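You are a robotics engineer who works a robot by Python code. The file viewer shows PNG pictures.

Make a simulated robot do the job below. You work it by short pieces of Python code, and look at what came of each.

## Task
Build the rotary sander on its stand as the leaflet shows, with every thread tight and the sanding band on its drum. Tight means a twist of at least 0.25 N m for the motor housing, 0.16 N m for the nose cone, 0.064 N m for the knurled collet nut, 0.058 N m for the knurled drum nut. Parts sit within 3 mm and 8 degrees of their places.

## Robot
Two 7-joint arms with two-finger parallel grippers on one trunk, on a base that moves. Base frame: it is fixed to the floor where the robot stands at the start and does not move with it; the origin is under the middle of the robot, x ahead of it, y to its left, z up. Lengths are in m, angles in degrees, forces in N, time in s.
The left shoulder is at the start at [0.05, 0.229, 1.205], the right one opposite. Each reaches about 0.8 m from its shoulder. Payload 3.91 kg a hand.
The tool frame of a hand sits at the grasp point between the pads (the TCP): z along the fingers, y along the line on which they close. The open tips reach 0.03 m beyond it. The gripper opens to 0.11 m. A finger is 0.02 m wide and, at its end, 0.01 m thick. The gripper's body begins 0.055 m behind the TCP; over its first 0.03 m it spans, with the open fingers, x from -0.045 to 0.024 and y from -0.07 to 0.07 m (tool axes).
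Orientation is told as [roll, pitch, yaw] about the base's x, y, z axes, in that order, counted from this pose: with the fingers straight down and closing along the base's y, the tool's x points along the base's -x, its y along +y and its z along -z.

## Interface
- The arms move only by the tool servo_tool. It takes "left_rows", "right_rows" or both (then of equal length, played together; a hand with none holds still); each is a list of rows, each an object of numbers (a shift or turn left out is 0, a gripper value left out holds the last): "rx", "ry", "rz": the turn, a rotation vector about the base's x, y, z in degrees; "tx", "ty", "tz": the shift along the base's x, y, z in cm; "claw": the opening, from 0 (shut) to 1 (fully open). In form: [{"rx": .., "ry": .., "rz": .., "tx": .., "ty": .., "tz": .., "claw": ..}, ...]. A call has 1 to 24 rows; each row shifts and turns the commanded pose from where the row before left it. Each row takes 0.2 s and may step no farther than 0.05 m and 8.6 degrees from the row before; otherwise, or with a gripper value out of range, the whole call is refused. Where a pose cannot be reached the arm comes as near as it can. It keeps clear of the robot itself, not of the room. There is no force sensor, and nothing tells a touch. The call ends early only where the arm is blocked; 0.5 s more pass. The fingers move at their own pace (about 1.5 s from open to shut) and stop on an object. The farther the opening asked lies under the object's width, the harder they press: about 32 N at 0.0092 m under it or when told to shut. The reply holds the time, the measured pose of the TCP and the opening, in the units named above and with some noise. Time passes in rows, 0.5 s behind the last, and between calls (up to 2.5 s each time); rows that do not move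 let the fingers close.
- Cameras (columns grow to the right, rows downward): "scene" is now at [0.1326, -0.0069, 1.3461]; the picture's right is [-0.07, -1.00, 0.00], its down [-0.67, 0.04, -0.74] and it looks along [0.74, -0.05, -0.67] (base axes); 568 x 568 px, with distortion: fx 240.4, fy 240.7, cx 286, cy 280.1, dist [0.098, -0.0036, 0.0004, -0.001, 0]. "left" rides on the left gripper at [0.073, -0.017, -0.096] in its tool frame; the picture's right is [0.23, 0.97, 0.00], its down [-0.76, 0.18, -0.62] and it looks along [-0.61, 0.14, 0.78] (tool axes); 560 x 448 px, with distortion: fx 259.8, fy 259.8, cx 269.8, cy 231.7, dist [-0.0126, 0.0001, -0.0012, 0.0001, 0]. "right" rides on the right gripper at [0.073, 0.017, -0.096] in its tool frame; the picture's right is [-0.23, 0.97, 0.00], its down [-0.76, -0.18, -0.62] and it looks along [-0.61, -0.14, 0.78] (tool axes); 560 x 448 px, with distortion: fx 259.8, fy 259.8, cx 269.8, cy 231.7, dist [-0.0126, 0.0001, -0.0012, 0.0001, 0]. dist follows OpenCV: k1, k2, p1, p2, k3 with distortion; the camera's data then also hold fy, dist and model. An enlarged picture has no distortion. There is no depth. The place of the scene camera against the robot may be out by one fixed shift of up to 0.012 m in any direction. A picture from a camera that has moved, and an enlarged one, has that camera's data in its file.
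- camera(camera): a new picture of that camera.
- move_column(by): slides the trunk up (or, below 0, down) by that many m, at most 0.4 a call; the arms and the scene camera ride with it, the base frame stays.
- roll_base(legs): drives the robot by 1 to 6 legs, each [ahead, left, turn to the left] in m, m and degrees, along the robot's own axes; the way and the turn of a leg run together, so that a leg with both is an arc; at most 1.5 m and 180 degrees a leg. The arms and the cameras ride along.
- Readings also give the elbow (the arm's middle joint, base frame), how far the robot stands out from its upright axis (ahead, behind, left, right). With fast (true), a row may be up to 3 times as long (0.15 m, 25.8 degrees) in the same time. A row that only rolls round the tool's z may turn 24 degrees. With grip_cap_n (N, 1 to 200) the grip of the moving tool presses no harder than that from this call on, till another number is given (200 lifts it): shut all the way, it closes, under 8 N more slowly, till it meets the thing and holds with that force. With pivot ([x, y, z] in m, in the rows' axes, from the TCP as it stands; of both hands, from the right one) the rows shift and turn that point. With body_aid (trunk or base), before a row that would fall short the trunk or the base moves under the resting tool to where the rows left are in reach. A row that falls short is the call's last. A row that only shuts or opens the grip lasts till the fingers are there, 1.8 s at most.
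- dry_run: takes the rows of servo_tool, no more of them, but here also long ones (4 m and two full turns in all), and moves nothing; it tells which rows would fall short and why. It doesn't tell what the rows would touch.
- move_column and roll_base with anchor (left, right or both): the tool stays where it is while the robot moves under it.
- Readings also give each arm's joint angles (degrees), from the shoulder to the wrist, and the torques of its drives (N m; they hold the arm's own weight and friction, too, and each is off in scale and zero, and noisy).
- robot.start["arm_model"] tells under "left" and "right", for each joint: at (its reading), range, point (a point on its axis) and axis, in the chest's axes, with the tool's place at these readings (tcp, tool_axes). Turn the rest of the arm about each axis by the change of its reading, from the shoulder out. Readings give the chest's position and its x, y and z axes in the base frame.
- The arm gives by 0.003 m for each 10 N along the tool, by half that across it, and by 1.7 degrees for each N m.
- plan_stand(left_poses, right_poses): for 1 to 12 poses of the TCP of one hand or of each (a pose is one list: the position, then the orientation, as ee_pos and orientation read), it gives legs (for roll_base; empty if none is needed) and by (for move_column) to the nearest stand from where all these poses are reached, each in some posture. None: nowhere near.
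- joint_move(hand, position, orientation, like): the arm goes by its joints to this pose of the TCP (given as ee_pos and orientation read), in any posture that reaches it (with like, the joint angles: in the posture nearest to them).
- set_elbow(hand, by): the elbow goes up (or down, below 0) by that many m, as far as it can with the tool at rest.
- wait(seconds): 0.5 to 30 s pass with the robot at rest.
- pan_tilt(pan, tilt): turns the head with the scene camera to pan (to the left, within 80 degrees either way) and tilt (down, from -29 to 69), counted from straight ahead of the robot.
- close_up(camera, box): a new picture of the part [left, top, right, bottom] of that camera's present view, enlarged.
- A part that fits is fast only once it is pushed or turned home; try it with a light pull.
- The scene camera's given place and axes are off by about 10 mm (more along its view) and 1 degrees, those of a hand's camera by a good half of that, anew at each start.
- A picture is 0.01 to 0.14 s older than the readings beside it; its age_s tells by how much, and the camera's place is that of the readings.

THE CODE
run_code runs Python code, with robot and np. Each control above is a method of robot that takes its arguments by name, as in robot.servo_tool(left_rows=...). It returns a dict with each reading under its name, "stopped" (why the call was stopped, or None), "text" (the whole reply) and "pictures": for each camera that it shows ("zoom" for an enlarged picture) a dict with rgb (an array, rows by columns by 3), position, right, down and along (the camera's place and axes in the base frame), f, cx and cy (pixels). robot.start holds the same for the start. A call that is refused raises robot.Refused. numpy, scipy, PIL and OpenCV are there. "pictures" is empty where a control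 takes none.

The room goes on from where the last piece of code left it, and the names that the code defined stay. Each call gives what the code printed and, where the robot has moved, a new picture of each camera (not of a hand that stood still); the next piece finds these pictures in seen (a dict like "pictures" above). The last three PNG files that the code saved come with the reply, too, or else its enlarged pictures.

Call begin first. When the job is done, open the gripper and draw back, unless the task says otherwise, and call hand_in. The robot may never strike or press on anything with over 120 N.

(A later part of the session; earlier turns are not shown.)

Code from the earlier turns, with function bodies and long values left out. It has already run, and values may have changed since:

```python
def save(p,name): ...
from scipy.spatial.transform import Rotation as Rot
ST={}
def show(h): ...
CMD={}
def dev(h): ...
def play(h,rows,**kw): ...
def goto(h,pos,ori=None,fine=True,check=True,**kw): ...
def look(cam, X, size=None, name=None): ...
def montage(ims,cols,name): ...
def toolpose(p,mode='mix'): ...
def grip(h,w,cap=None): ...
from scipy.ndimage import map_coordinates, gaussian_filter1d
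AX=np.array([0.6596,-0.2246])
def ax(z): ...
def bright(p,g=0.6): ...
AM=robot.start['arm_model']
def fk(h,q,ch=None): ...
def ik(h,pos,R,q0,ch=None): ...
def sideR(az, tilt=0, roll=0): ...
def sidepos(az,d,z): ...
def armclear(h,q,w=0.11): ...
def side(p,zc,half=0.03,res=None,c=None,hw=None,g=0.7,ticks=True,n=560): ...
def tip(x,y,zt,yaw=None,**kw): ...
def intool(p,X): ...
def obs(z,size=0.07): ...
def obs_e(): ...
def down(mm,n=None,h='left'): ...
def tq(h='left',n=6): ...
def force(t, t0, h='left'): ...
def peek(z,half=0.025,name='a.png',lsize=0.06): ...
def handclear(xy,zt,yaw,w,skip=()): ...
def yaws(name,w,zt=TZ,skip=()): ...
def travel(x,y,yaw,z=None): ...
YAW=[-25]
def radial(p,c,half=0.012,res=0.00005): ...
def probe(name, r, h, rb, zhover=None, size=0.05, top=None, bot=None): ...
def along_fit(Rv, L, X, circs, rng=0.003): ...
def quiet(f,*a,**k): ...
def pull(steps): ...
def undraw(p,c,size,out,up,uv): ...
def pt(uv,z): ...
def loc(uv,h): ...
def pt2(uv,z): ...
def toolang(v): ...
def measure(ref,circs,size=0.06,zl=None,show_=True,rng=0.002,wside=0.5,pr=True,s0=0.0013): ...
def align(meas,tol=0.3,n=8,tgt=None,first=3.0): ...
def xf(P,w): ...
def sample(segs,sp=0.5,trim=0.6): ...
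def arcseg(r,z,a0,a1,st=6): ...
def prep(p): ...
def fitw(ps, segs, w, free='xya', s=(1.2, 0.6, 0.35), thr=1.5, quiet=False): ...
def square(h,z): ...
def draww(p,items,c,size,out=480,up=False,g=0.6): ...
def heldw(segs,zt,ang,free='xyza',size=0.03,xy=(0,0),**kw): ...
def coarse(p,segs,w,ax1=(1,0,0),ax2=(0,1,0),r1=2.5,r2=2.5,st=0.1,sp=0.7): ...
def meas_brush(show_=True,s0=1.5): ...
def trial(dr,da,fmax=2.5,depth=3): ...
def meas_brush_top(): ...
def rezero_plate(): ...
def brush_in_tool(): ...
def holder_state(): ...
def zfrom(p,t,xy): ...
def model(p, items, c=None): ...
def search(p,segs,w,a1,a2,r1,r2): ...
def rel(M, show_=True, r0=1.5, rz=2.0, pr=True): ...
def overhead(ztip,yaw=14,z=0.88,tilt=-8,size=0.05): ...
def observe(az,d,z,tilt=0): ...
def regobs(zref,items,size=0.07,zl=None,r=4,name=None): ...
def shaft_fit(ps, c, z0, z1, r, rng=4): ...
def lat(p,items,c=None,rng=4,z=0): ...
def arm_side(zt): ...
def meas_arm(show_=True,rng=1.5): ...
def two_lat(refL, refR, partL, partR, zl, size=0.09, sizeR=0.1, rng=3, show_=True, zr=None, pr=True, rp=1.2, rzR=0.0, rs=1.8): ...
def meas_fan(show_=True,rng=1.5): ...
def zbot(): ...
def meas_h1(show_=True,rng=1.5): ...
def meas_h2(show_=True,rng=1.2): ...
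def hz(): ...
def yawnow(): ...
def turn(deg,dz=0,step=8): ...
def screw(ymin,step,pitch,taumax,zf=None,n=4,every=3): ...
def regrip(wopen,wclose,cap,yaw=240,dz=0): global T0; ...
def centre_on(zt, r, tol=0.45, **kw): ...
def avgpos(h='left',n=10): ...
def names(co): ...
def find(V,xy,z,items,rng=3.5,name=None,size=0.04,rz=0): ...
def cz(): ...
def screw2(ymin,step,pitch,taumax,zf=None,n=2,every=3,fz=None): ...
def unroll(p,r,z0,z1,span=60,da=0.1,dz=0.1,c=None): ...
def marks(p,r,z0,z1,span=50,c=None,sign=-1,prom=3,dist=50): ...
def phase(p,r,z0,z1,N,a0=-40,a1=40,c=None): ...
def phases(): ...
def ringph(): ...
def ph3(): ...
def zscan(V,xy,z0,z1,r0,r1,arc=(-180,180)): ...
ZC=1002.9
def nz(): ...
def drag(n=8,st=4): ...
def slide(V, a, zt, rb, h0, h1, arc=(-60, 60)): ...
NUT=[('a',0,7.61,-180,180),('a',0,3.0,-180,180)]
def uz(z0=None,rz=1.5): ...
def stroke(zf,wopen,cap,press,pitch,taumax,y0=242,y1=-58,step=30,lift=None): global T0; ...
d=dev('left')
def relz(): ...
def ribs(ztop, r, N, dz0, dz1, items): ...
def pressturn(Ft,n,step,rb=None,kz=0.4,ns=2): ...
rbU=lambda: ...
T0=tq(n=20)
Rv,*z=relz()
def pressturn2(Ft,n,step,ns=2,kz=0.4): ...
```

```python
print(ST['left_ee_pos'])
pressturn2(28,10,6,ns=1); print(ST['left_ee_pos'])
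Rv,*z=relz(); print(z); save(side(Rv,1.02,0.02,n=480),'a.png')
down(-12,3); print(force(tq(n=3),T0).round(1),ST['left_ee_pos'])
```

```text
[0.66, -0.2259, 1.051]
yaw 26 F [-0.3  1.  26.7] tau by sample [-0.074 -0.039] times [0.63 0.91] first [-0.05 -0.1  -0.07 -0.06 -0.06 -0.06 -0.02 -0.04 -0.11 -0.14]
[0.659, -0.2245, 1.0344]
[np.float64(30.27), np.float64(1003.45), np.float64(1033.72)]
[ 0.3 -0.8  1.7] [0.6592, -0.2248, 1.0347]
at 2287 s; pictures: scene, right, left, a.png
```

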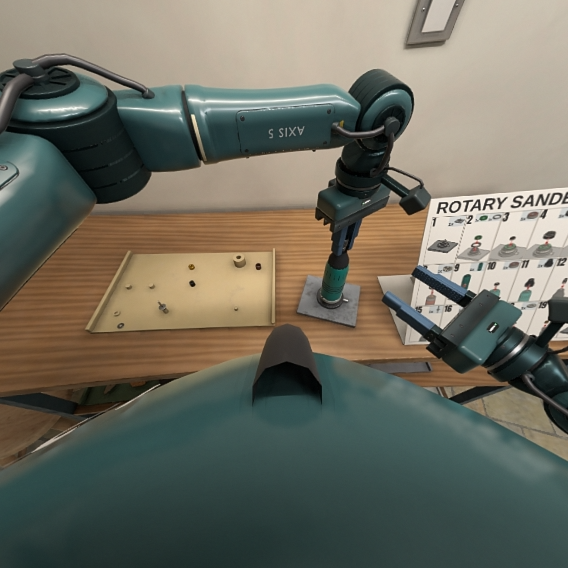

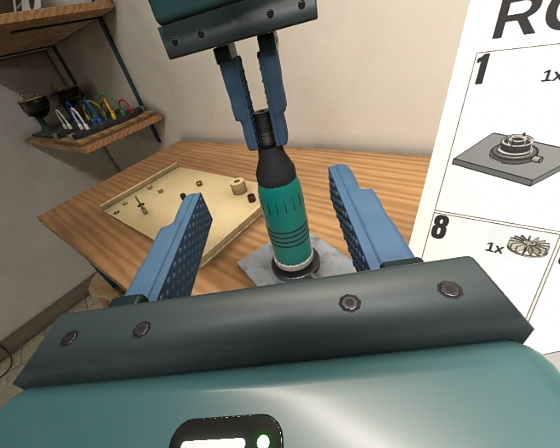

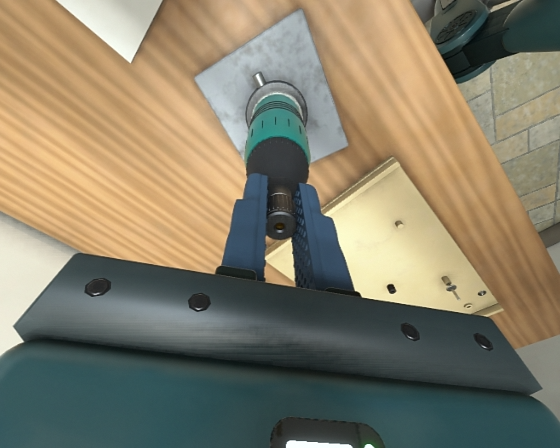

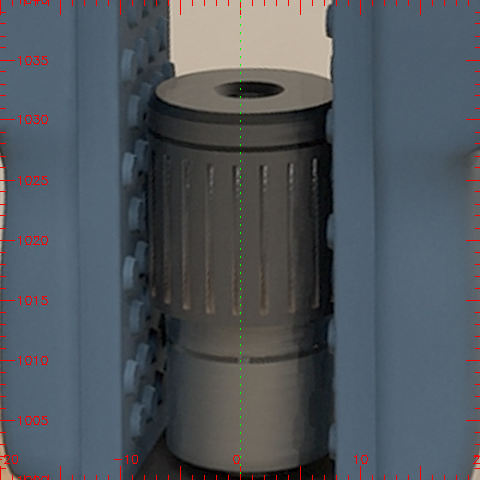

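```python
down(-2,1); grip('left',0.028); play('left',[dict(tz=1.2)]*3)
d=dev('left'); print(d.round(1)); CMD['left'][0]+=np.r_[d[0]*0.7,d[1]*0.7,d[2]-0.8]/1000
Rv=regobs(ZC,[('a',0,11.8,-100,100),('s',3,12,6.95),('a',31,7.61,-180,180)],size=0.065,zl=1018,r=2.5)
Rv,*z=relz(); print(z)
turn(212-YAW[0],step=22); tip(AX[0],AX[1],1.038); grip('left',0.009); print(ST['left_gripper_width'],dev('left').round(1))
peek(1.025,0.022,lsize=0.045)
```

```text
[-0.1 -0.3  0.7 -0.  -0.1 -0.5]
observer shift [ 0.    0.   -0.18] sc 1.50
[np.float64(29.25), np.float64(1004.72), np.float64(1033.97)]
0.0098 [-0.2 -0.9  0.9 -0.1  0.1 -0.4]
at 2294 s; pictures: scene, left, a.png
```

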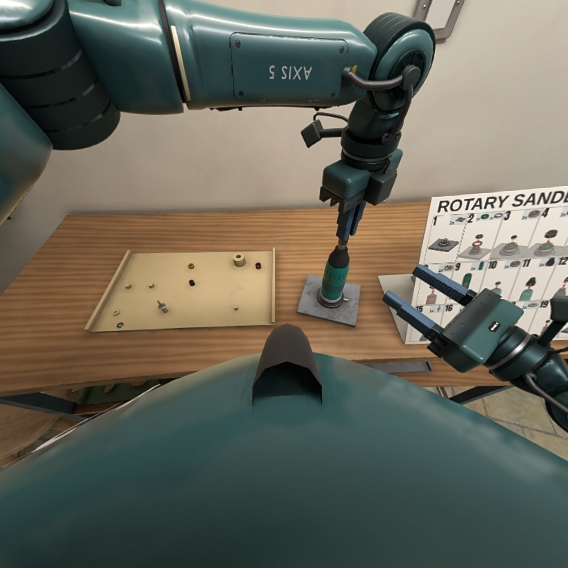

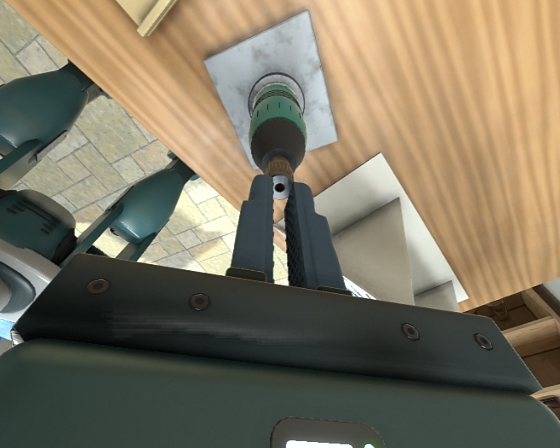

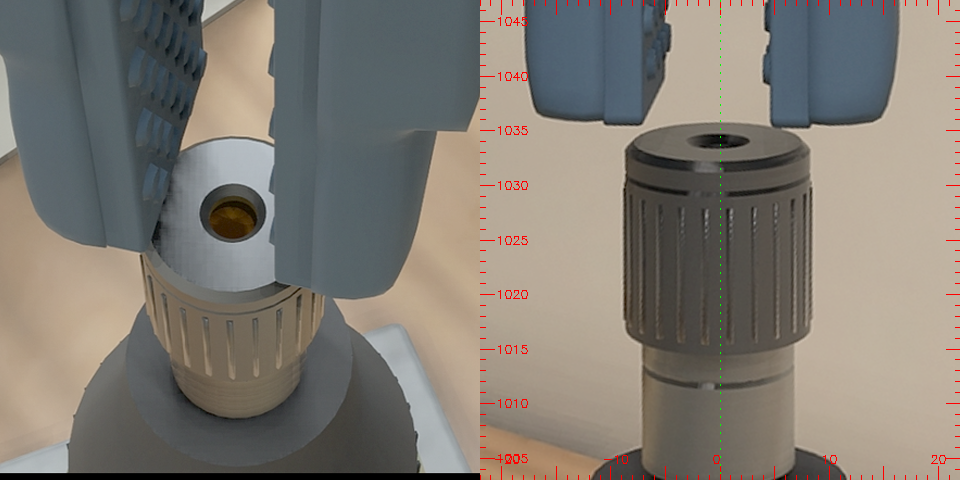

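```python
e=obs_e(); play('left',[dict(tx=float(e[0]*0.05),ty=float(e[1]*0.05))]); turn(30,step=20); T0=tq(n=20)
def ribR():
    Rv=obs(1.02,0.055); e=obs_e(); w,sc=search(Rv,model(Rv,[('s',-13,-6,8.6),('a',-16.6,8.5,-60,60)]),np.r_[AX*1000,1033.5,0],e,(0,0,1),1.5,1.5)
    return phase(Rv,8.6,w[2]-14,w[2]-6,24,-45,45,c=w[:2]/1000),Rv
def pressturn3(Ft,n,step,rb=ribR,P_=15,kz=0.4):
    F=force(tq(n=3),T0)
    for i in range(9):
        if abs(F[2]-Ft)<1.5: break
        down(float(np.clip((Ft-F[2])*0.45,-4,4)),2); F=force(tq(n=2),T0)
        if np.hypot(*F[:2])>7: print('side',F.round(1)); return
    TA=[]; FF=[]; dp=[]; p0=rb()[0] if rb else 0
    for i in range(n):
        dz=float(np.clip((Ft-F[2])*kz,-1,1)); turn(-step,-dz,step=12); S=[np.array(ST['left_joint torques']),tq(n=1)]
        F=force(np.mean(S,0),T0); TA.append([s[6]-T0[6] for s in S]); FF.append(F)
        if rb: p1=rb()[0]; dp.append((p1-p0+P_*0.7)%P_-P_*0.7); p0=p1
        if np.mean(TA[-1])<-0.3 or np.hypot(*F[:2])>7: print('stop',F.round(1)); break
    TA=np.array(TA); print('yaw',YAW[0],'F',np.mean(FF,0).round(1),'tau by sample',TA.mean(0).round(3),'first',TA[:,0].round(2),'ribs',np.round(dp,1),'w',ST['left_gripper_width'],'z',ST['left_ee_pos']); return TA
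TA=pressturn3(25,10,5)
Rv=obs(1.025,0.055); save(side(Rv,1.025,0.02,n=480),'a.png')
```

```text
yaw 192 F [-0.5  2.  24.9] tau by sample [-0.059 -0.04 ] first [-0.08 -0.05 -0.02 -0.05 -0.03 -0.1  -0.04 -0.02 -0.09 -0.12] ribs [ 2.3 -0.4 -1.  -0.5 -1.1 -0.3  3.8 -1.2 -1.2 -0.7] w 0.0101 z [0.6577, -0.2249, 1.0638]
at 2317 s; pictures: scene, right, left, a.png
```

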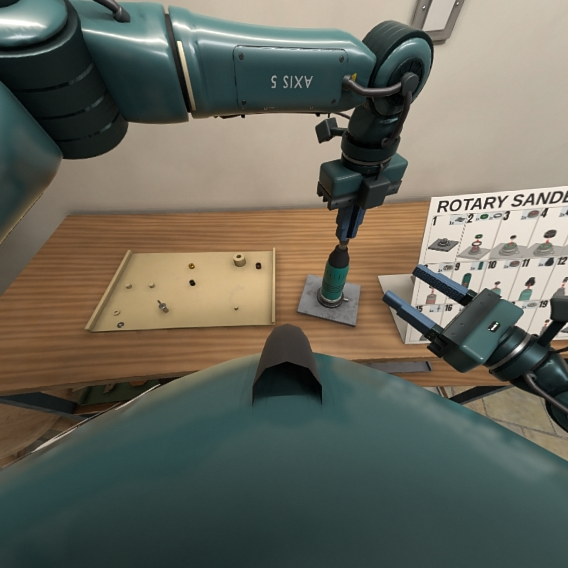

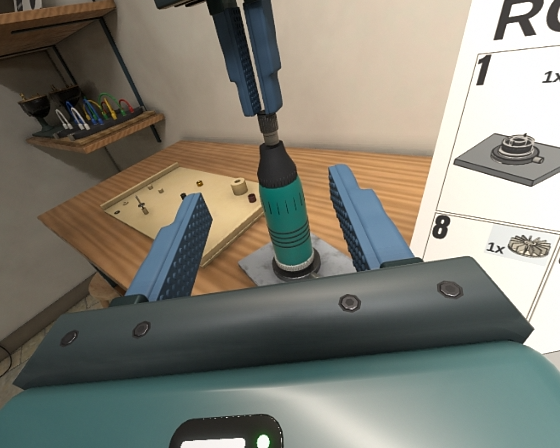

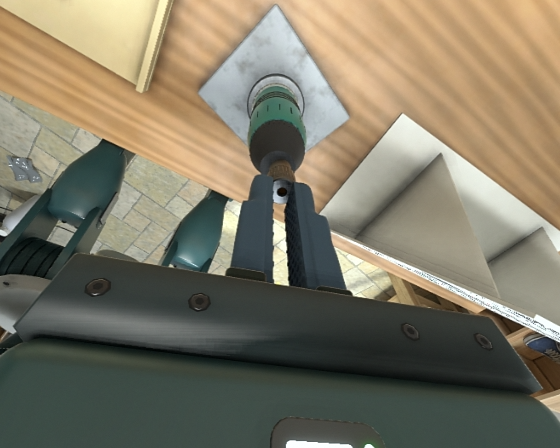

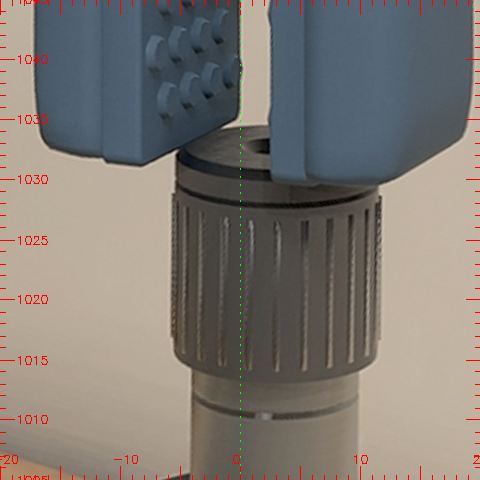

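```python
Pa=obs(0.93,0.3); down(-8,2); down(-8,2); print(force(tq(n=3),T0).round(1),dev('left').round(1))
Pb=obs(0.93,0.3)
montage([side(Pa,0.935,0.11,n=600,hw=0.08),side(Pb,0.935,0.11,n=600,hw=0.08)],2,'a.png')
Rv=obs(1.025,0.055); save(side(Rv,1.025,0.02,n=480),'b.png')
```

```text
[-0.   0.1  0.2] [-0.6 -0.5  0.9  0.3  0.5 -0.2]
at 2319 s; pictures: scene, right, a.png, b.png
```

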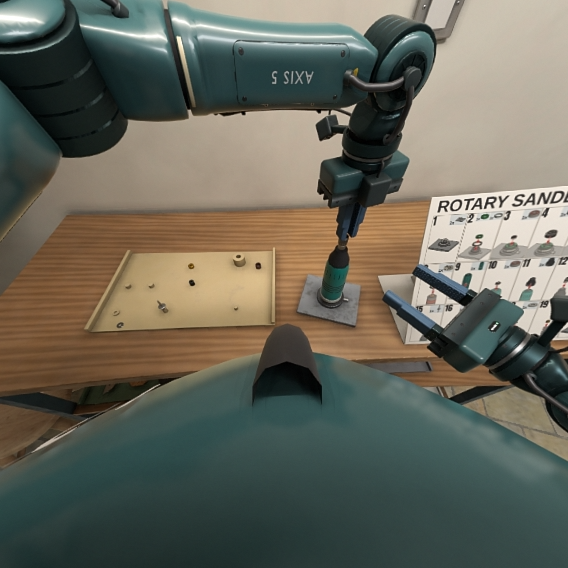

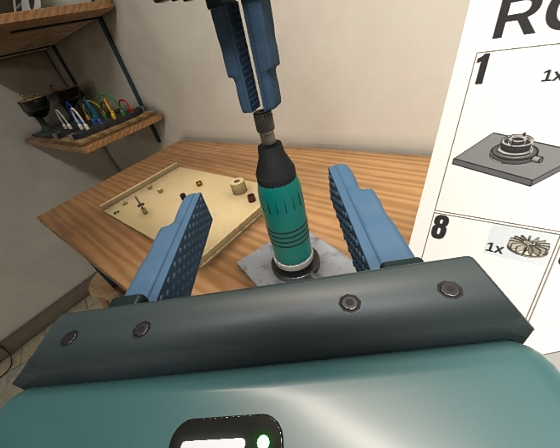

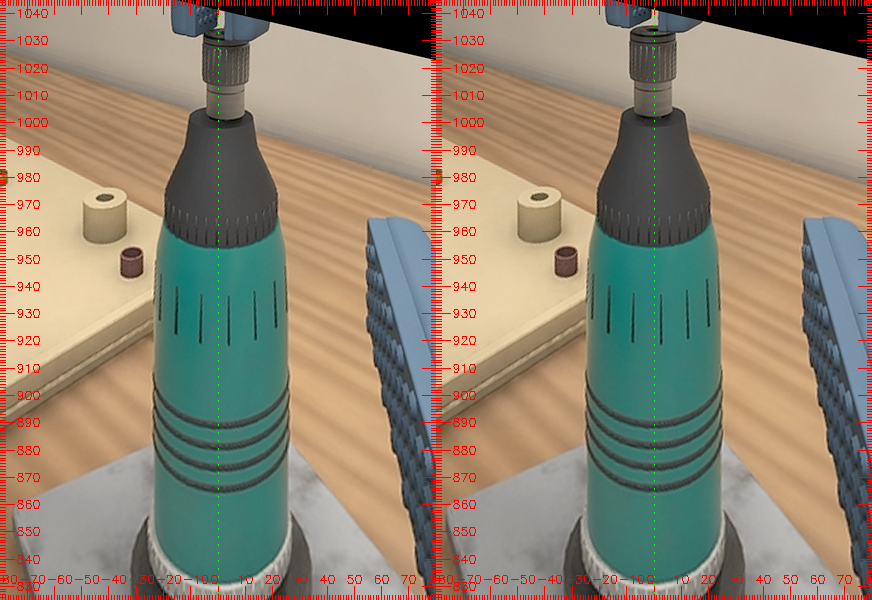

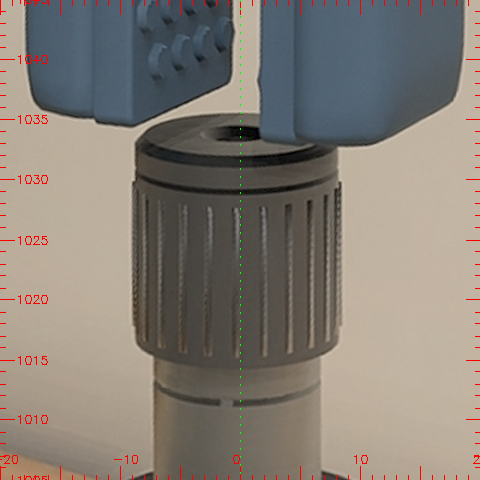

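```python
def gapU():
    Rv=obs(1.018,0.04); e=obs_e()
    w,sc=search(Rv,model(Rv,[('s',-13,-6,8.6),('a',-16.6,8.5,-60,60)]),np.r_[AX*1000,1033.5,0],e,(0,0,1),4,2); c=w[:2]/1000
    def prof(r,z0,z1):
        A,im=unroll(Rv,r,z0,z1,span=45,da=1,dz=0.01,c=c); return np.arange(z1,z0,-0.01)[:im.shape[0]],im.astype(float).mean((1,2))
    Z,g=prof(8.5,w[2]-17.6,w[2]-15.6); d=abs(gaussian_filter1d(g,10,order=1)); m=d>d.max()*0.5; zb=(Z*d)[m].sum()/d[m].sum()
    Z,g=prof(8.5,w[2]-4.2,w[2]-1.8); d=np.maximum(np.median(g)-g,0); m=d>d.max()*0.4; zg=(Z*d)[m].sum()/d[m].sum()
    Z,g=prof(6.95,w[2]-21.8,w[2]-19.2); d=np.maximum(np.median(g)-g,0); m=d>d.max()*0.4; zn=(Z*d)[m].sum()/d[m].sum()
    return np.round([zb-zn,zg-zn],3)
down(-4,1); print(gapU(),gapU(),gapU())
def ribR():
    Rv=obs(1.02,0.055); e=obs_e(); w,sc=search(Rv,model(Rv,[('s',-13,-6,8.6),('a',-16.6,8.5,-60,60)]),np.r_[AX*1000,1033,0],e,(0,0,1),4.5,2.5)
    LAT.append((w[:3]-np.r_[AX*1000,0])@e); return phase(Rv,8.6,w[2]-14,w[2]-6,24,-45,45,c=w[:2]/1000),Rv
LAT=[]
grip('left',0.005); turn(242-YAW[0],step=20); T0=tq(n=20); down(4,1)
TA=pressturn3(40,10,5,ribR); print(np.round(LAT,1))
Rv=obs(1.025,0.055); save(side(Rv,1.025,0.02,n=480),'a.png')
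down(-12,3); down(-14,3); print(force(tq(n=3),T0).round(1),dev('left').round(1)); print(gapU(),gapU())
```

```text
[ 3.217 17.473] [ 3.217 17.473] [ 3.217 17.473]
yaw 192 F [-1.   1.6 40.1] tau by sample [-0.034 -0.043] first [-0.07  0.05 -0.05 -0.03 -0.07 -0.15 -0.05 -0.03  0.05  0.01] ribs [-4.5 -4.4 -3.9 -5.5 -3.2 -3.7 -3.6 -3.3 -3.7 -4.2] w 0.0043 z [0.6597, -0.225, 1.0647]
[2.4 2.6 2.4 3.  3.1 3.1 3.1 3.2 3.5 3.8 3.7]
[-0.   0.1  0.3] [-0.7  0.1  1.5  0.1  0.4 -0.5]
[ 3.232 17.489] [ 3.233 17.49 ]
at 2348 s; pictures: scene, left, a.png
```

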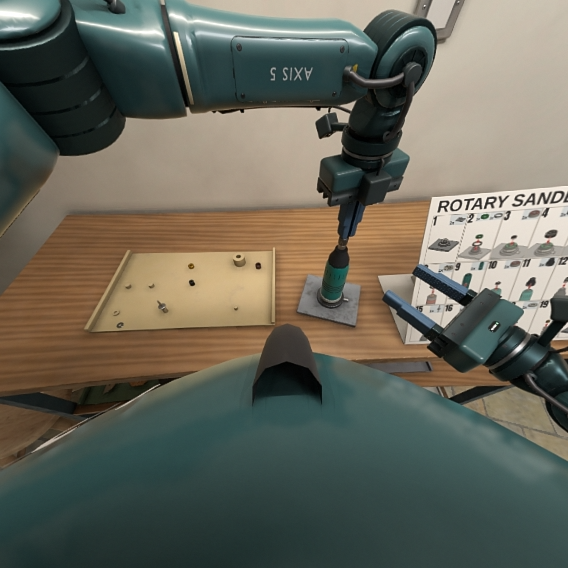

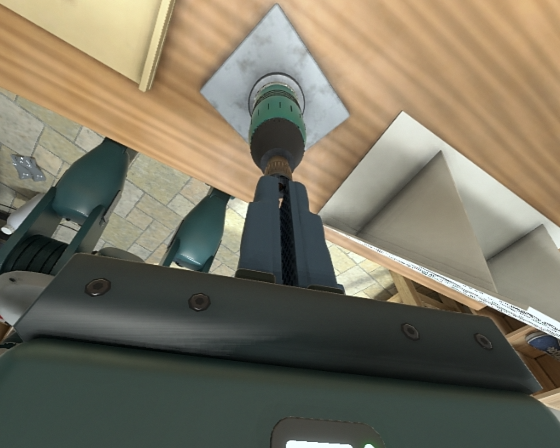

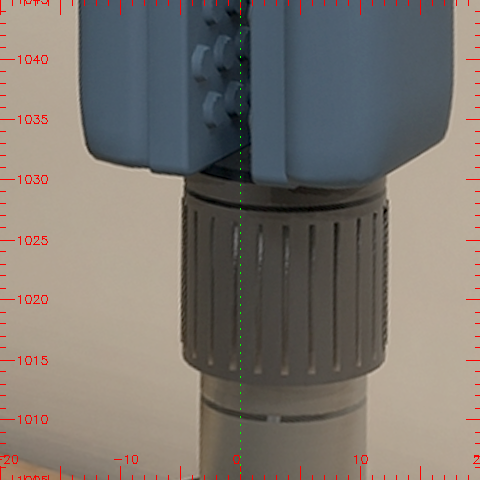

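```python
def pinchpose(az,g,dl,zc):
    # lower corner of the pads dl short of the axis, at height zc; fingers rise by g degrees
    R=sideR(az,-g); u=np.array([np.cos(np.radians(az)),np.sin(np.radians(az)),0])
    corner=np.r_[AX,zc]+u*dl
    return corner-R@np.array([-0.010,0,0.030]),R
p,R=pinchpose(200,30,0.001,1.009); print(R.round(2),p)
rg=np.array(AM['right']['range']); rs=np.random.RandomState(0)
for az in (180,190,200,210):
  for g in (25,30):
    p,R=pinchpose(az,g,0.001,1.009); best=[]
    for q0 in [np.array(ST['right_joint angles']),np.array([-38.4,43.4,-23.7,131.5,-105.1,-23.1,-58.2]),np.array([-20,20,-30,120,-110,-40,-60.])]:
        q,e=ik('right',p,R,q0); 
        if e<1: best.append((q.round(0),armclear('right',q,0.03)[0].round(3),fk('right',q)[2][[3,5]].round(2).tolist()))
    print(az,g); [print('   ',*b) for b in best]
```

```text
[[-0.47  0.34  0.81]
 [-0.17 -0.94  0.3 ]
 [ 0.87  0.    0.5 ]] [ 0.6295 -0.2355  1.0027]
180 25
    [ -14.   17.  -32.  118. -121.  -32.  -61.] [0.056 0.057 0.   ] [[0.19, -0.36, 0.91], [0.45, -0.22, 0.93]]
    [ -13.   18.  -34.  118. -118.  -34.  -63.] [0.056 0.057 0.   ] [[0.19, -0.37, 0.91], [0.45, -0.22, 0.93]]
    [ -12.   20.  -35.  118. -116.  -35.  -64.] [0.056 0.057 0.   ] [[0.2, -0.38, 0.91], [0.45, -0.22, 0.93]]
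180 30
    [ -10.   20.  -36.  113. -125.  -41.  -55.] [0.055 0.038 0.   ] [[0.21, -0.38, 0.91], [0.46, -0.22, 0.91]]
    [ -10.   20.  -37.  113. -124.  -41.  -56.] [0.055 0.038 0.   ] [[0.21, -0.38, 0.91], [0.46, -0.22, 0.91]]
    [  -9.   22.  -38.  113. -122.  -42.  -57.] [0.055 0.038 0.   ] [[0.21, -0.39, 0.91], [0.46, -0.22, 0.91]]
190 25
    [ -12.   25.  -32.  119. -124.  -28.  -47.] [0.04  0.055 0.   ] [[0.2, -0.41, 0.92], [0.46, -0.26, 0.93]]
    [ -10.   28.  -35.  119. -118.  -32.  -51.] [0.04  0.055 0.   ] [[0.21, -0.42, 0.93], [0.46, -0.26, 0.93]]
    [  -9.   29.  -36.  119. -117.  -33.  -52.] [0.04  0.055 0.   ] [[0.21, -0.43, 0.93], [0.46, -0.26, 0.93]]
190 30
    [  -9.   27.  -36.  114. -129.  -37.  -41.] [0.037 0.036 0.   ] [[0.21, -0.42, 0.92], [0.47, -0.26, 0.91]]
    [  -7.   29.  -38.  114. -125.  -39.  -44.] [0.037 0.036 0.   ] [[0.22, -0.43, 0.93], [0.47, -0.26, 0.91]]
    [  -6.   30.  -40.  114. -123.  -40.  -46.] [0.037 0.036 0.   ] [[0.22, -0.44, 0.93], [0.47, -0.26, 0.91]]
200 25
    [  -8.   35.  -34.  118. -129.  -28.  -31.] [0.018 0.051 0.   ] [[0.21, -0.46, 0.94], [0.47, -0.29, 0.93]]
    [  -5.   37.  -37.  118. -124.  -31.  -34.] [0.018 0.051 0.   ] [[0.22, -0.47, 0.95], [0.47, -0.29, 0.93]]
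    [  -3.   39.  -40.  118. -120.  -33.  -38.] [0.018 0.051 0.   ] [[0.23, -0.48, 0.95], [0.47, -0.29, 0.93]]
200 30
    [  -5.   34.  -36.  113. -135.  -35.  -25.] [0.017 0.032 0.   ] [[0.22, -0.45, 0.94], [0.47, -0.29, 0.91]]
    [  -3.   37.  -40.  113. -130.  -38.  -29.] [0.017 0.032 0.   ] [[0.23, -0.47, 0.95], [0.47, -0.29, 0.91]]
    [  -0.   39.  -44.  113. -126.  -40.  -32.] [0.017 0.032 0.   ] [[0.24, -0.48, 0.95], [0.47, -0.29, 0.91]]
210 25
    [  -4.   41.  -35.  115. -143.  -29.   -8.] [0.005 0.048 0.   ] [[0.23, -0.48, 0.96], [0.48, -0.33, 0.93]]
    [   2.   46.  -43.  115. -130.  -33.  -18.] [0.005 0.048 0.   ] [[0.25, -0.51, 0.98], [0.48, -0.33, 0.93]]
    [   5.   48.  -47.  115. -126.  -35.  -21.] [0.005 0.048 0.   ] [[0.26, -0.51, 0.99], [0.48, -0.33, 0.93]]
210 30
    [   0.   41.  -40.  111. -141.  -37.  -10.] [0.005 0.031 0.   ] [[0.24, -0.49, 0.96], [0.49, -0.32, 0.91]]
    [   3.   44.  -45.  111. -135.  -40.  -14.] [0.005 0.031 0.   ] [[0.25, -0.5, 0.97], [0.49, -0.32, 0.91]]
    [   6.   46.  -49.  111. -131.  -42.  -17.] [0.005 0.031 0.   ] [[0.26, -0.51, 0.98], [0.49, -0.32, 0.91]]
at 2348 s; pictures: none, as the robot has not moved
```

```python
grip('left',0.03); travel(AX[0],AX[1],112,z=1.065)
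def pathcheck(h,way,w=0.07):
    q=np.array(ST[h+'_joint angles']); p0,Ra=CMD[h]; out=[]
    for p1,Rb in way:
        rv=Rot.from_matrix(Rb@Ra.T).as_rotvec(); c=[]
        for s in np.linspace(0,1,5)[1:]:
            q,e=ik(h,p0+(p1-p0)*s,Rot.from_rotvec(rv*s).as_matrix()@Ra,q); c.append(np.r_[armclear(h,q,w)[0],-e])
        print(np.min(c,0).round(3),q.round(0)); p0,Ra=p1,Rb
way=[(sidepos(198,0.145,0.985),sideR(198,-8)),pinchpose(188,24,0.08,1.009),pinchpose(186,29,0.045,1.009)]
pathcheck('right',way)
```

```text
[ 0.057  0.107  0.089 -0.   ] [ -39.   47.  -20.  137. -113.  -25.  -48.]
[ 0.068  0.091  0.057 -0.   ] [ -26.   32.  -32.  128. -126.  -37.  -50.]
[ 0.05   0.061  0.027 -0.   ] [ -18.   27.  -35.  120. -129.  -39.  -47.]
at 2353 s; pictures: scene, left
```

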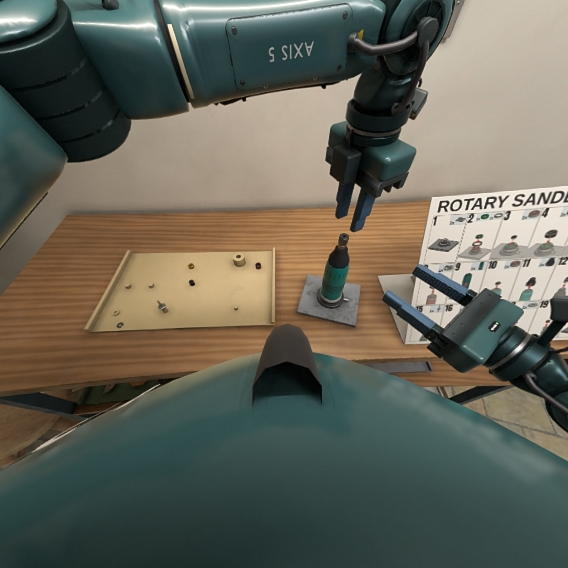

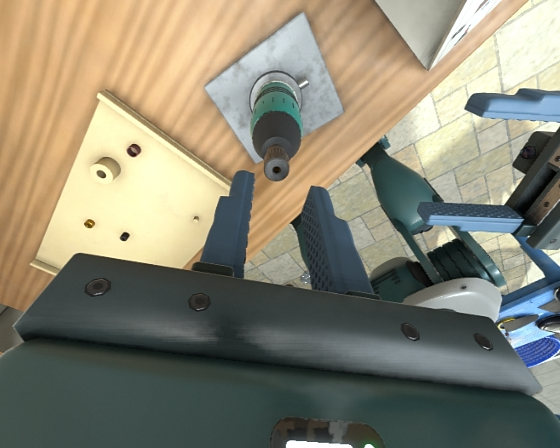

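```python
print(dev('right').round(1))
for p1,Rb in way:
    goto('right',p1,Rb,fine=False); show('right'); print(armclear('right',ST['right_joint angles'],0.07)[0].round(3),dev('right').round(1))
grip('right',0.030,cap=200)
Rv=look('right',ax(1.01),size=0.09); L=look('left',np.r_[AX[0]-0.02,AX[1],1.012],size=0.11)
save(bright(Rv),'a.png'); save(bright(L),'b.png')
```

```text
[ 0.   0.2 -1.5 -0.3  0.1 -0.2]
right [0.5223, -0.2699, 0.984] [-178.9, 82.2, 18.8] w 0.0701 q [-37.9, 49.5, -22.4, 136.4, -110.3, -28.0, -50.1] t 2354.1
[0.068 0.106 0.088] [ 0.6 -0.5 -1.   0.1  0.2 -0.3]
right [0.549, -0.2412, 1.0067] [179.6, 66.3, 7.3] w 0.0701 q [-25.4, 33.6, -33.8, 128.1, -123.6, -38.5, -52.1] t 2355.1
[0.068 0.09  0.056] [-0.2 -1.1  0.8 -0.2  0.3 -0.3]
right [0.5851, -0.2346, 1.0032] [179.8, 61.1, 5.6] w 0.0701 q [-16.5, 29.0, -36.3, 120.2, -126.7, -41.2, -49.2] t 2355.8
[0.048 0.06  0.025] [ 1.2 -2.  -0.  -0.1  0.1 -0.2]
at 2357 s; pictures: scene, right, a.png, b.png
```

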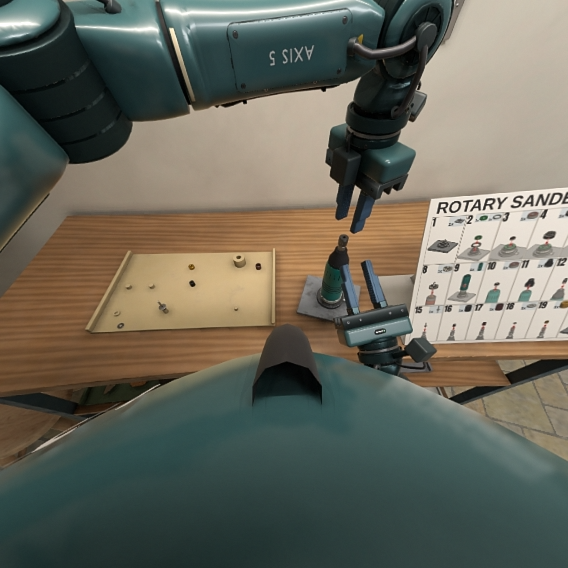

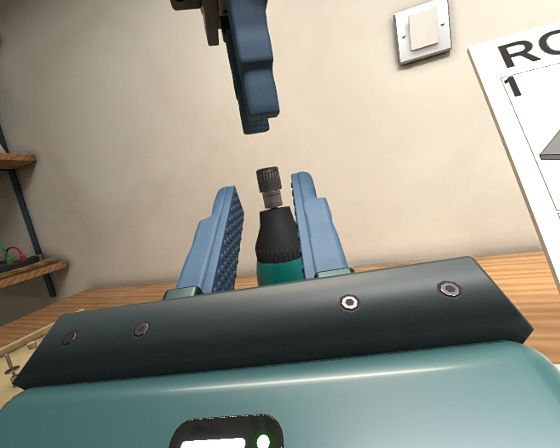

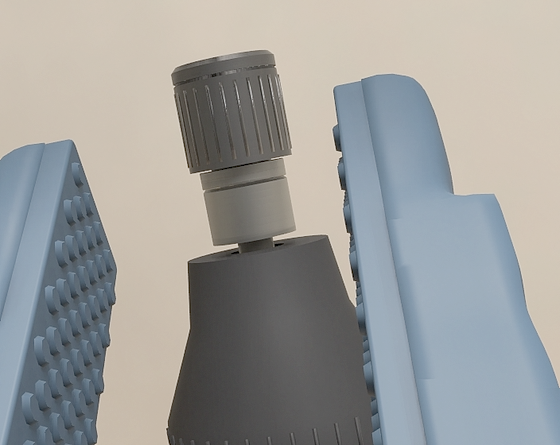

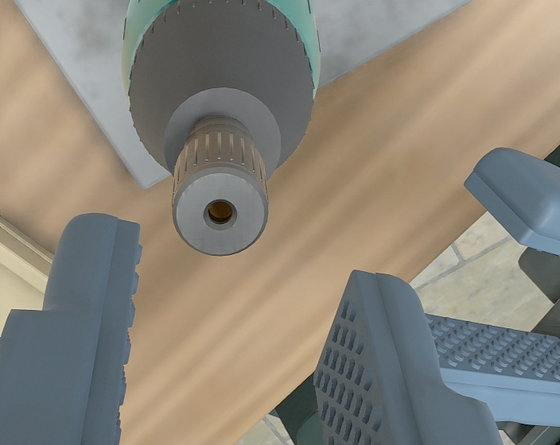

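```python
def padsegs(h,p,w,L=12):
    pos,R=toolpose(p); S=[]
    for sy in (1,-1):
        c=[pos+R@np.array([sx*0.010,sy*w/2,zz]) for sx,zz in ((-1,0.03-L/1000),(-1,0.03),(1,0.03),(1,0.03-L/1000))]
        S+=[(tuple(c[i]*1000),tuple(c[i+1]*1000)) for i in range(3)]
    return S
RTOP=[('s',1005,1015,6.95),('s',1019,1028,8.62),('a',1002.9,11.8,-90,90),('a',1004.55,6.95,-80,80),('a',1017.25,8.5,-80,80),('s',1002.5,995,11.85,0,13.0)]
def rightfit(items=RTOP,name='a.png',zl=1.012,size=0.07,rng=4,depth=0.0):
    Rv=look('right',ax(zl),size=size); f=AX-Rv['position'][:2]; f/=np.linalg.norm(f); e=np.array([f[1],-f[0],0]); W=np.r_[AX*1000+f*depth,0,0]
    S=model(Rv,items); w,sc=search(Rv,S,W,e,(0,0,1),rng,rng)
    if name: save(draww(Rv,[(S,w),(padsegs('right',Rv,ST['right_gripper_width']),np.zeros(4))],ax(zl),size*0.8,560),name)
    return (w[:3]-np.r_[AX*1000,0]),sc,Rv
d,sc,Rv=rightfit(size=0.09); print(d.round(2),sc)
for dep in (-4,-2,0,2,4): print(dep,rightfit(RTOP+[('s',970,976,20.6),('s',1000,995,12.25,0,13.0)],None,1.0,0.1,depth=dep)[:2])
```

```text
[-0.23  1.1   2.93] 1.6784967
-4 (array([-4.1292,  0.2277,  2.75  ]), np.float32(1.4838674))
-2 (array([-2.1698,  0.6282,  3.175 ]), np.float32(1.633547))
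0 (array([-0.2203,  1.0777,  2.975 ]), np.float32(1.758119))
2 (array([1.7292, 1.5272, 2.85  ]), np.float32(1.5863172))
4 (array([3.6386, 2.1727, 2.775 ]), np.float32(1.3427454))
at 2357 s; pictures: a.png
```

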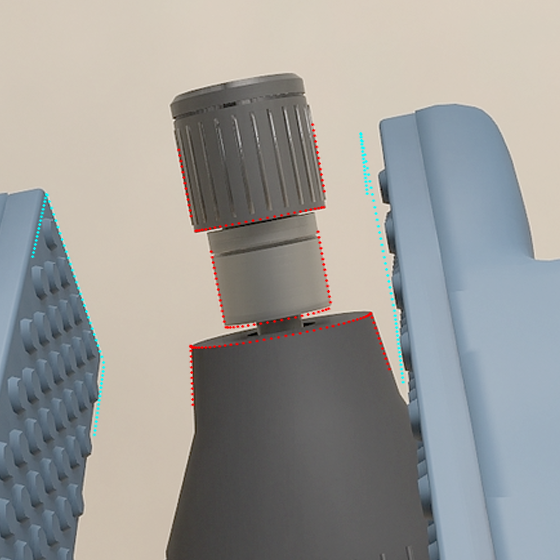

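```python
RERR=-d/1000   # real hand = commanded + RERR
def pinchgo(dl,zc,az=186,g=29,fine=False,side_=0.0):
    p,R=pinchpose(az,g,dl,zc); goto('right',p-RERR+R[:,1]*side_,R,fine=fine,step=0.012)
pinchgo(0.012,1.009)
d,sc,Rv=rightfit(size=0.07,name='a.png'); print(d.round(2),sc,dev('right').round(1))
travel(AX[0]+0.0,AX[1],100,z=1.065)
L=look('left',np.r_[AX[0]-0.012,AX[1],1.015],size=0.075)
X=np.r_[AX,1.0339]; w=find(L,AX,1033.9,NUT,rng=3); L['position']=L['position']-np.r_[w[:2]/1000-AX,0]
Rq=dict(Rv); Rq['cmd']=(Rv['cmd'][0]-d/1000,Rv['cmd'][1])
save(draww(L,[(model(L,[('a',1033.9,7.61,-180,180),('a',1002.9,11.75,-80,80)]),np.r_[AX*1000,0,0]),(padsegs('right',Rq,ST['right_gripper_width']),np.zeros(4))],np.r_[AX[0]-0.012,AX[1],1.015],0.06,560,True),'b.png')
```

```text
[-0.15  0.68  2.95] 1.6104598 [ 1.2 -0.9 -1.1 -0.1  0.1 -0.2]
found [ 660.9  -223.42 1033.9 ] sc 1.45
at 2359 s; pictures: scene, right, left, a.png, b.png
```

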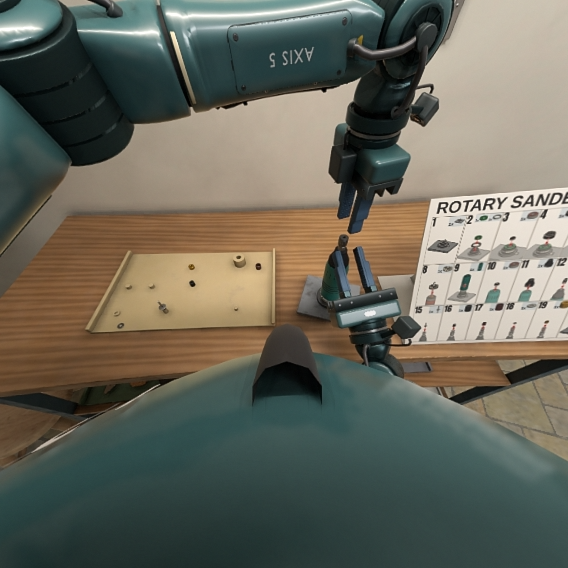

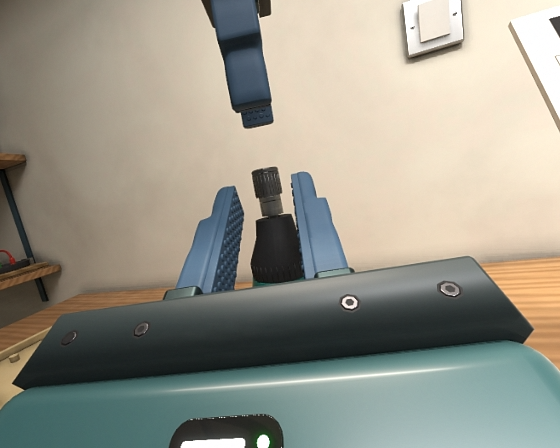

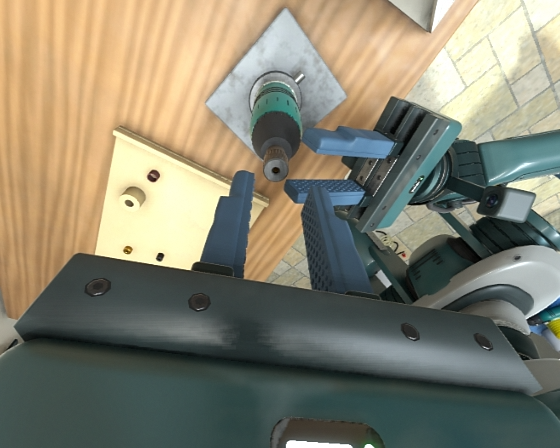

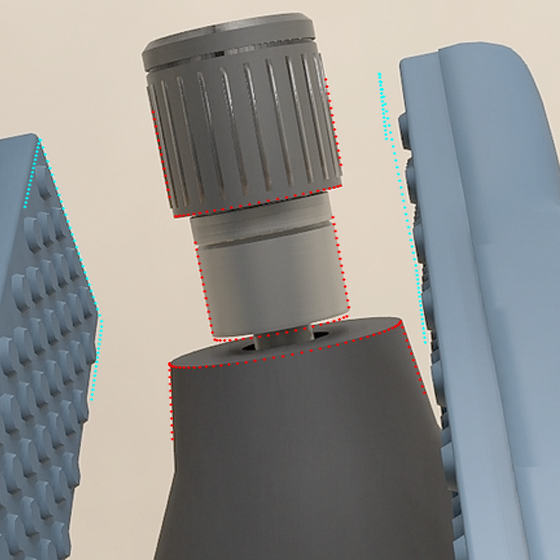

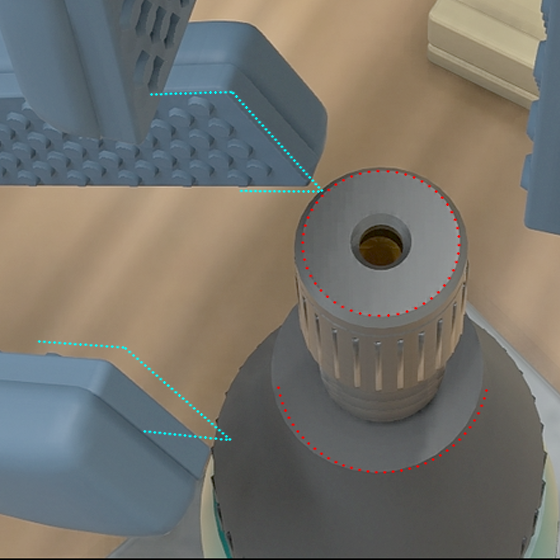

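```python
u_=np.array([np.cos(np.radians(186)),np.sin(np.radians(186)),0]); RERR=-d/1000+u_*0.0016
def pinchlook(wfit=True):
    d,sc,Rv=rightfit(size=0.06,name='a.png',depth=-0.0); print(d.round(2),round(float(sc),2),dev('right').round(1),'w',ST['right_gripper_width'])
    L=look('left',np.r_[AX[0]-0.005,AX[1],1.015],size=0.055)
    w=find(L,AX,1033.9,NUT,rng=3); L['position']=L['position']-np.r_[w[:2]/1000-AX,0]
    Rq=dict(Rv); Rq['cmd']=(Rv['cmd'][0]-d/1000+u_*0.0016+Rv['cmd'][1][:,1]*0.0007,Rv['cmd'][1])
    pos,R=toolpose(Rq); cn=pos+R@np.array([-0.01,0,0.03]); print('corner: short %.2f z %.2f side %.2f'%((cn[:2]-AX)@u_[:2]*1000,cn[2]*1000,(cn[:2]-AX)@R[:2,1]*1000))
    save(draww(L,[(model(L,[('a',1033.9,7.61,-180,180),('a',1002.9,11.75,-80,80),('s',1005,1016,6.95)]),np.r_[AX*1000,0,0]),(padsegs('right',Rq,ST['right_gripper_width']),np.zeros(4))],np.r_[AX[0]-0.005,AX[1],1.015],0.044,560,True),'b.png')
pinchgo(0.0015,1.0092,side_=-0.0007); grip('right',0.021); pinchlook()
```

```text
[-0.15  0.68  3.3 ] 1.41 [ 0.6 -1.6 -1.3 -0.1  0.1 -0.2] w 0.021
found [ 660.8  -223.45 1033.9 ] sc 1.49
corner: short 1.49 z 1008.83 side 0.05
at 2360 s; pictures: scene, right, a.png, b.png
```

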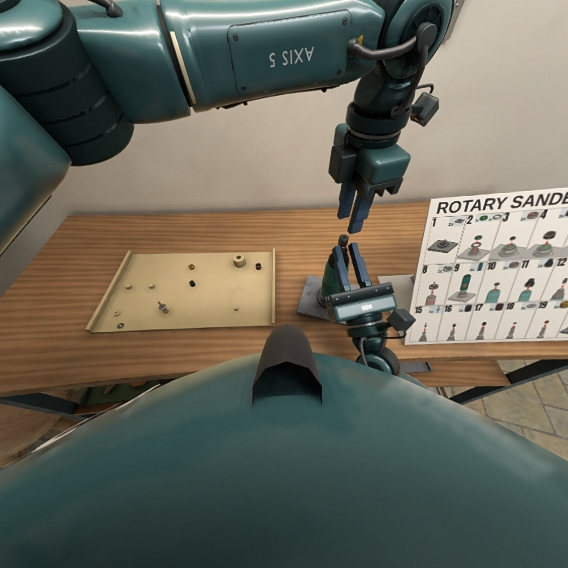

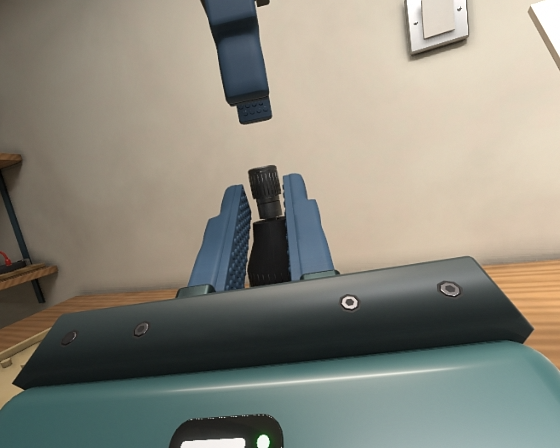

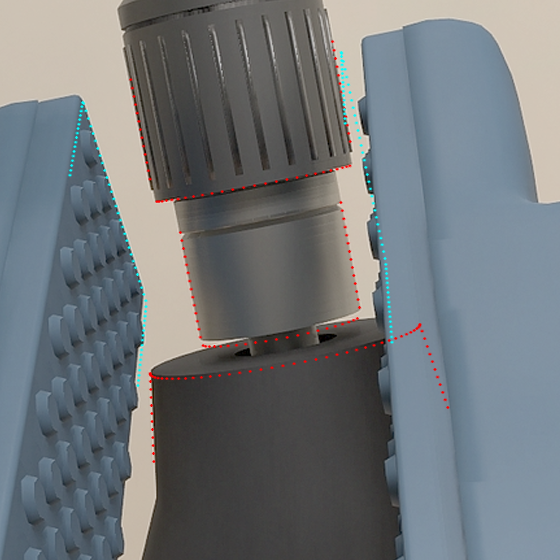

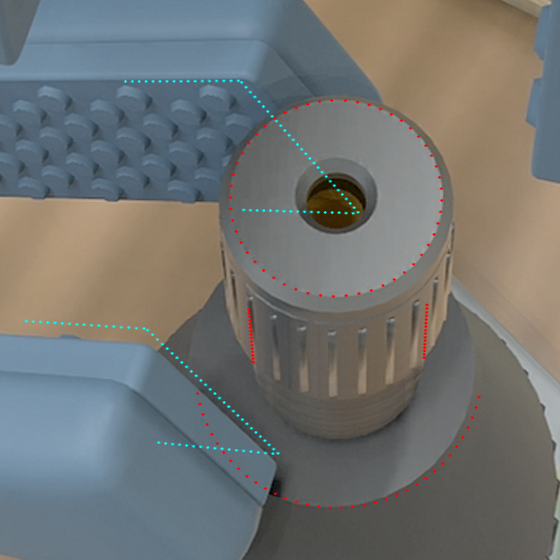

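```python
TR=tq('right',8); print(grip('right',0.0,cap=8)); t=tq('right',6); print(force(t,TR,'right').round(1)); pinchlook()
```

```text
0.0121
[-0.6  0.  -0.1]
[-0.04  0.2   3.43] 0.63 [ 0.4 -1.6 -1.3 -0.1  0.2 -0.1] w 0.0121
found [ 661.42 -223.75 1033.9 ] sc 1.59
corner: short 1.55 z 1008.69 side -0.47
at 2365 s; pictures: scene, right, a.png, b.png
```

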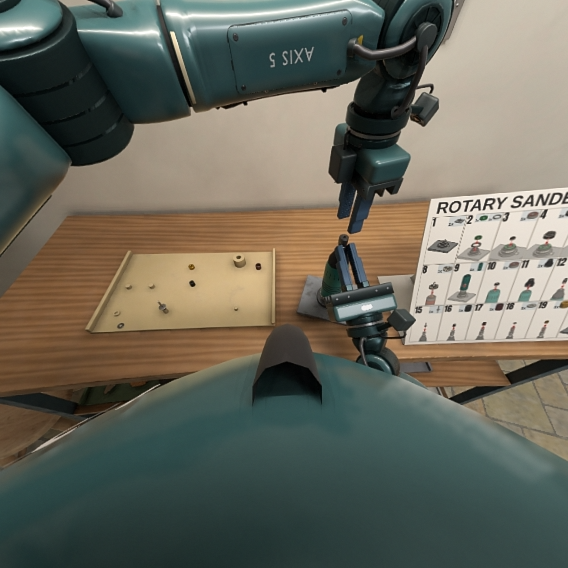

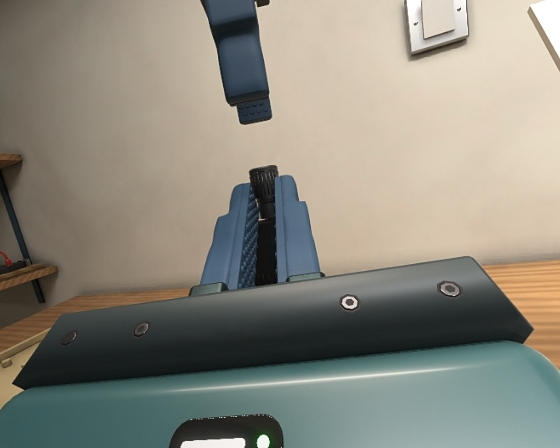

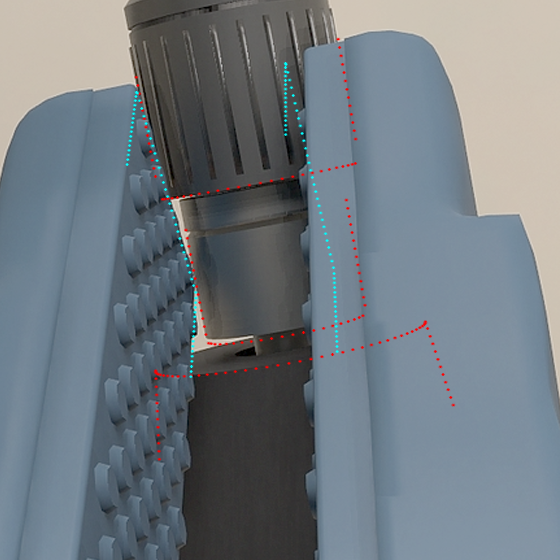

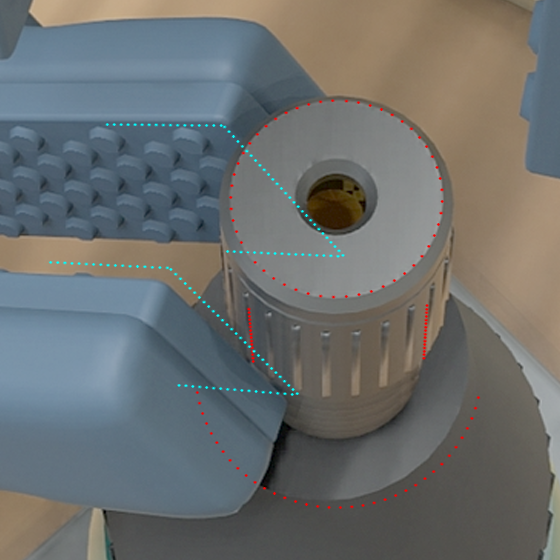

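```python
grip('right',0.020,cap=200); play('right',[dict(tx=float(-u_[0]*0.12),ty=float(-u_[1]*0.12))])
TR=tq('right',8); print(grip('right',0.0,cap=8)); t=tq('right',6); print(force(t,TR,'right').round(1))
print(grip('right',0.0,cap=200)); t=tq('right',6); print(force(t,TR,'right').round(1)); pinchlook()
```

```text
0.0113
[-0.6  0.1 -0.3]
0.0111
[-1.1 -0.2 -0.3]
[ 0.25 -1.1   3.43] 0.62 [-0.4 -1.9 -1.2 -0.1  0.2 -0.1] w 0.0111
found [ 662.32 -224.05 1033.9 ] sc 0.67
corner: short 0.50 z 1008.67 side -1.79
at 2374 s; pictures: scene, a.png, b.png
```

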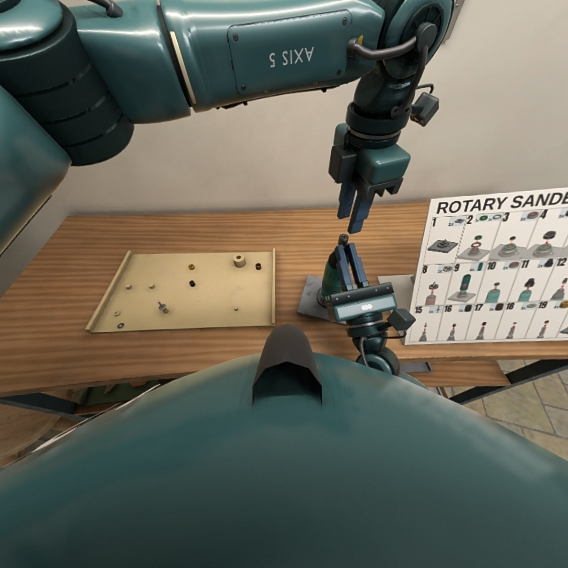

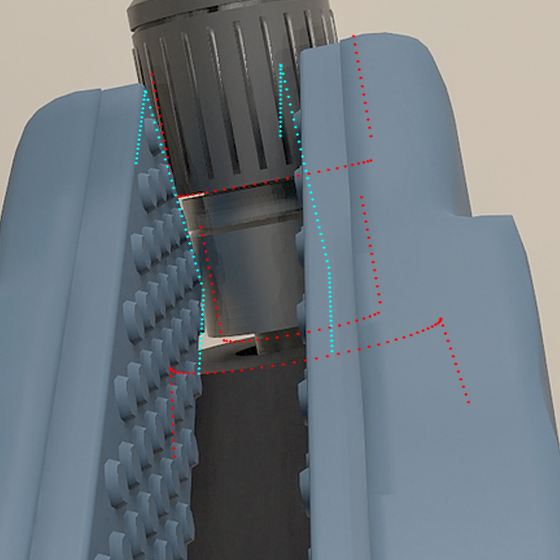

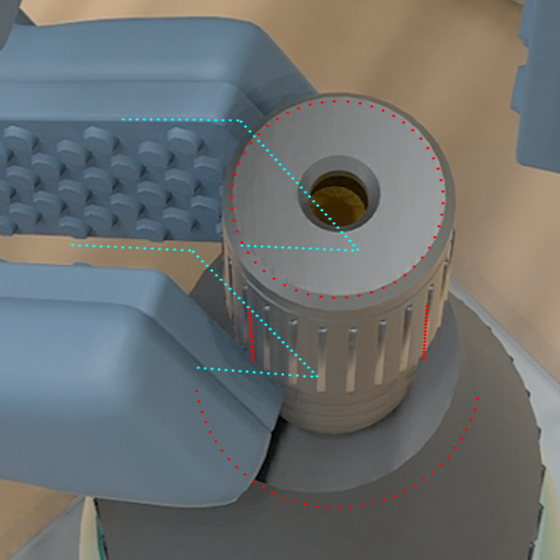

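```python
grip('right',0.021,cap=200); play('right',[dict(tz=-0.04)])
grip('left',0.026); travel(AX[0]-0.001,AX[1]-0.001,200,z=1.065); tip(AX[0]-0.001,AX[1]-0.001,1.034)
d,sc,Rv=rightfit(size=0.07,name=None,zl=1.02); print(d.round(2),sc,dev('left').round(1))
Rv['position']=Rv['position']-d/1000
L=look('left',ax(1.03),size=0.05); w=find(L,AX,1033.9,NUT,rng=3); print(intool(L,w[:3]/1000)*1000)
montage([side(Rv,1.022,0.022,n=520),draww(L,[(model(L,NUT),w)],ax(1.03),0.04,520,True)],2,'a.png')
```

```text
[-0.2   0.9   3.03] 1.4099314 [ 1.1 -0.6  0.9 -0.   0.3 -0.3]
found [ 660.3  -223.22 1033.9 ] sc 2.34
[ 2.4995 -1.6521 30.0926]
at 2380 s; pictures: scene, right, left, a.png
```

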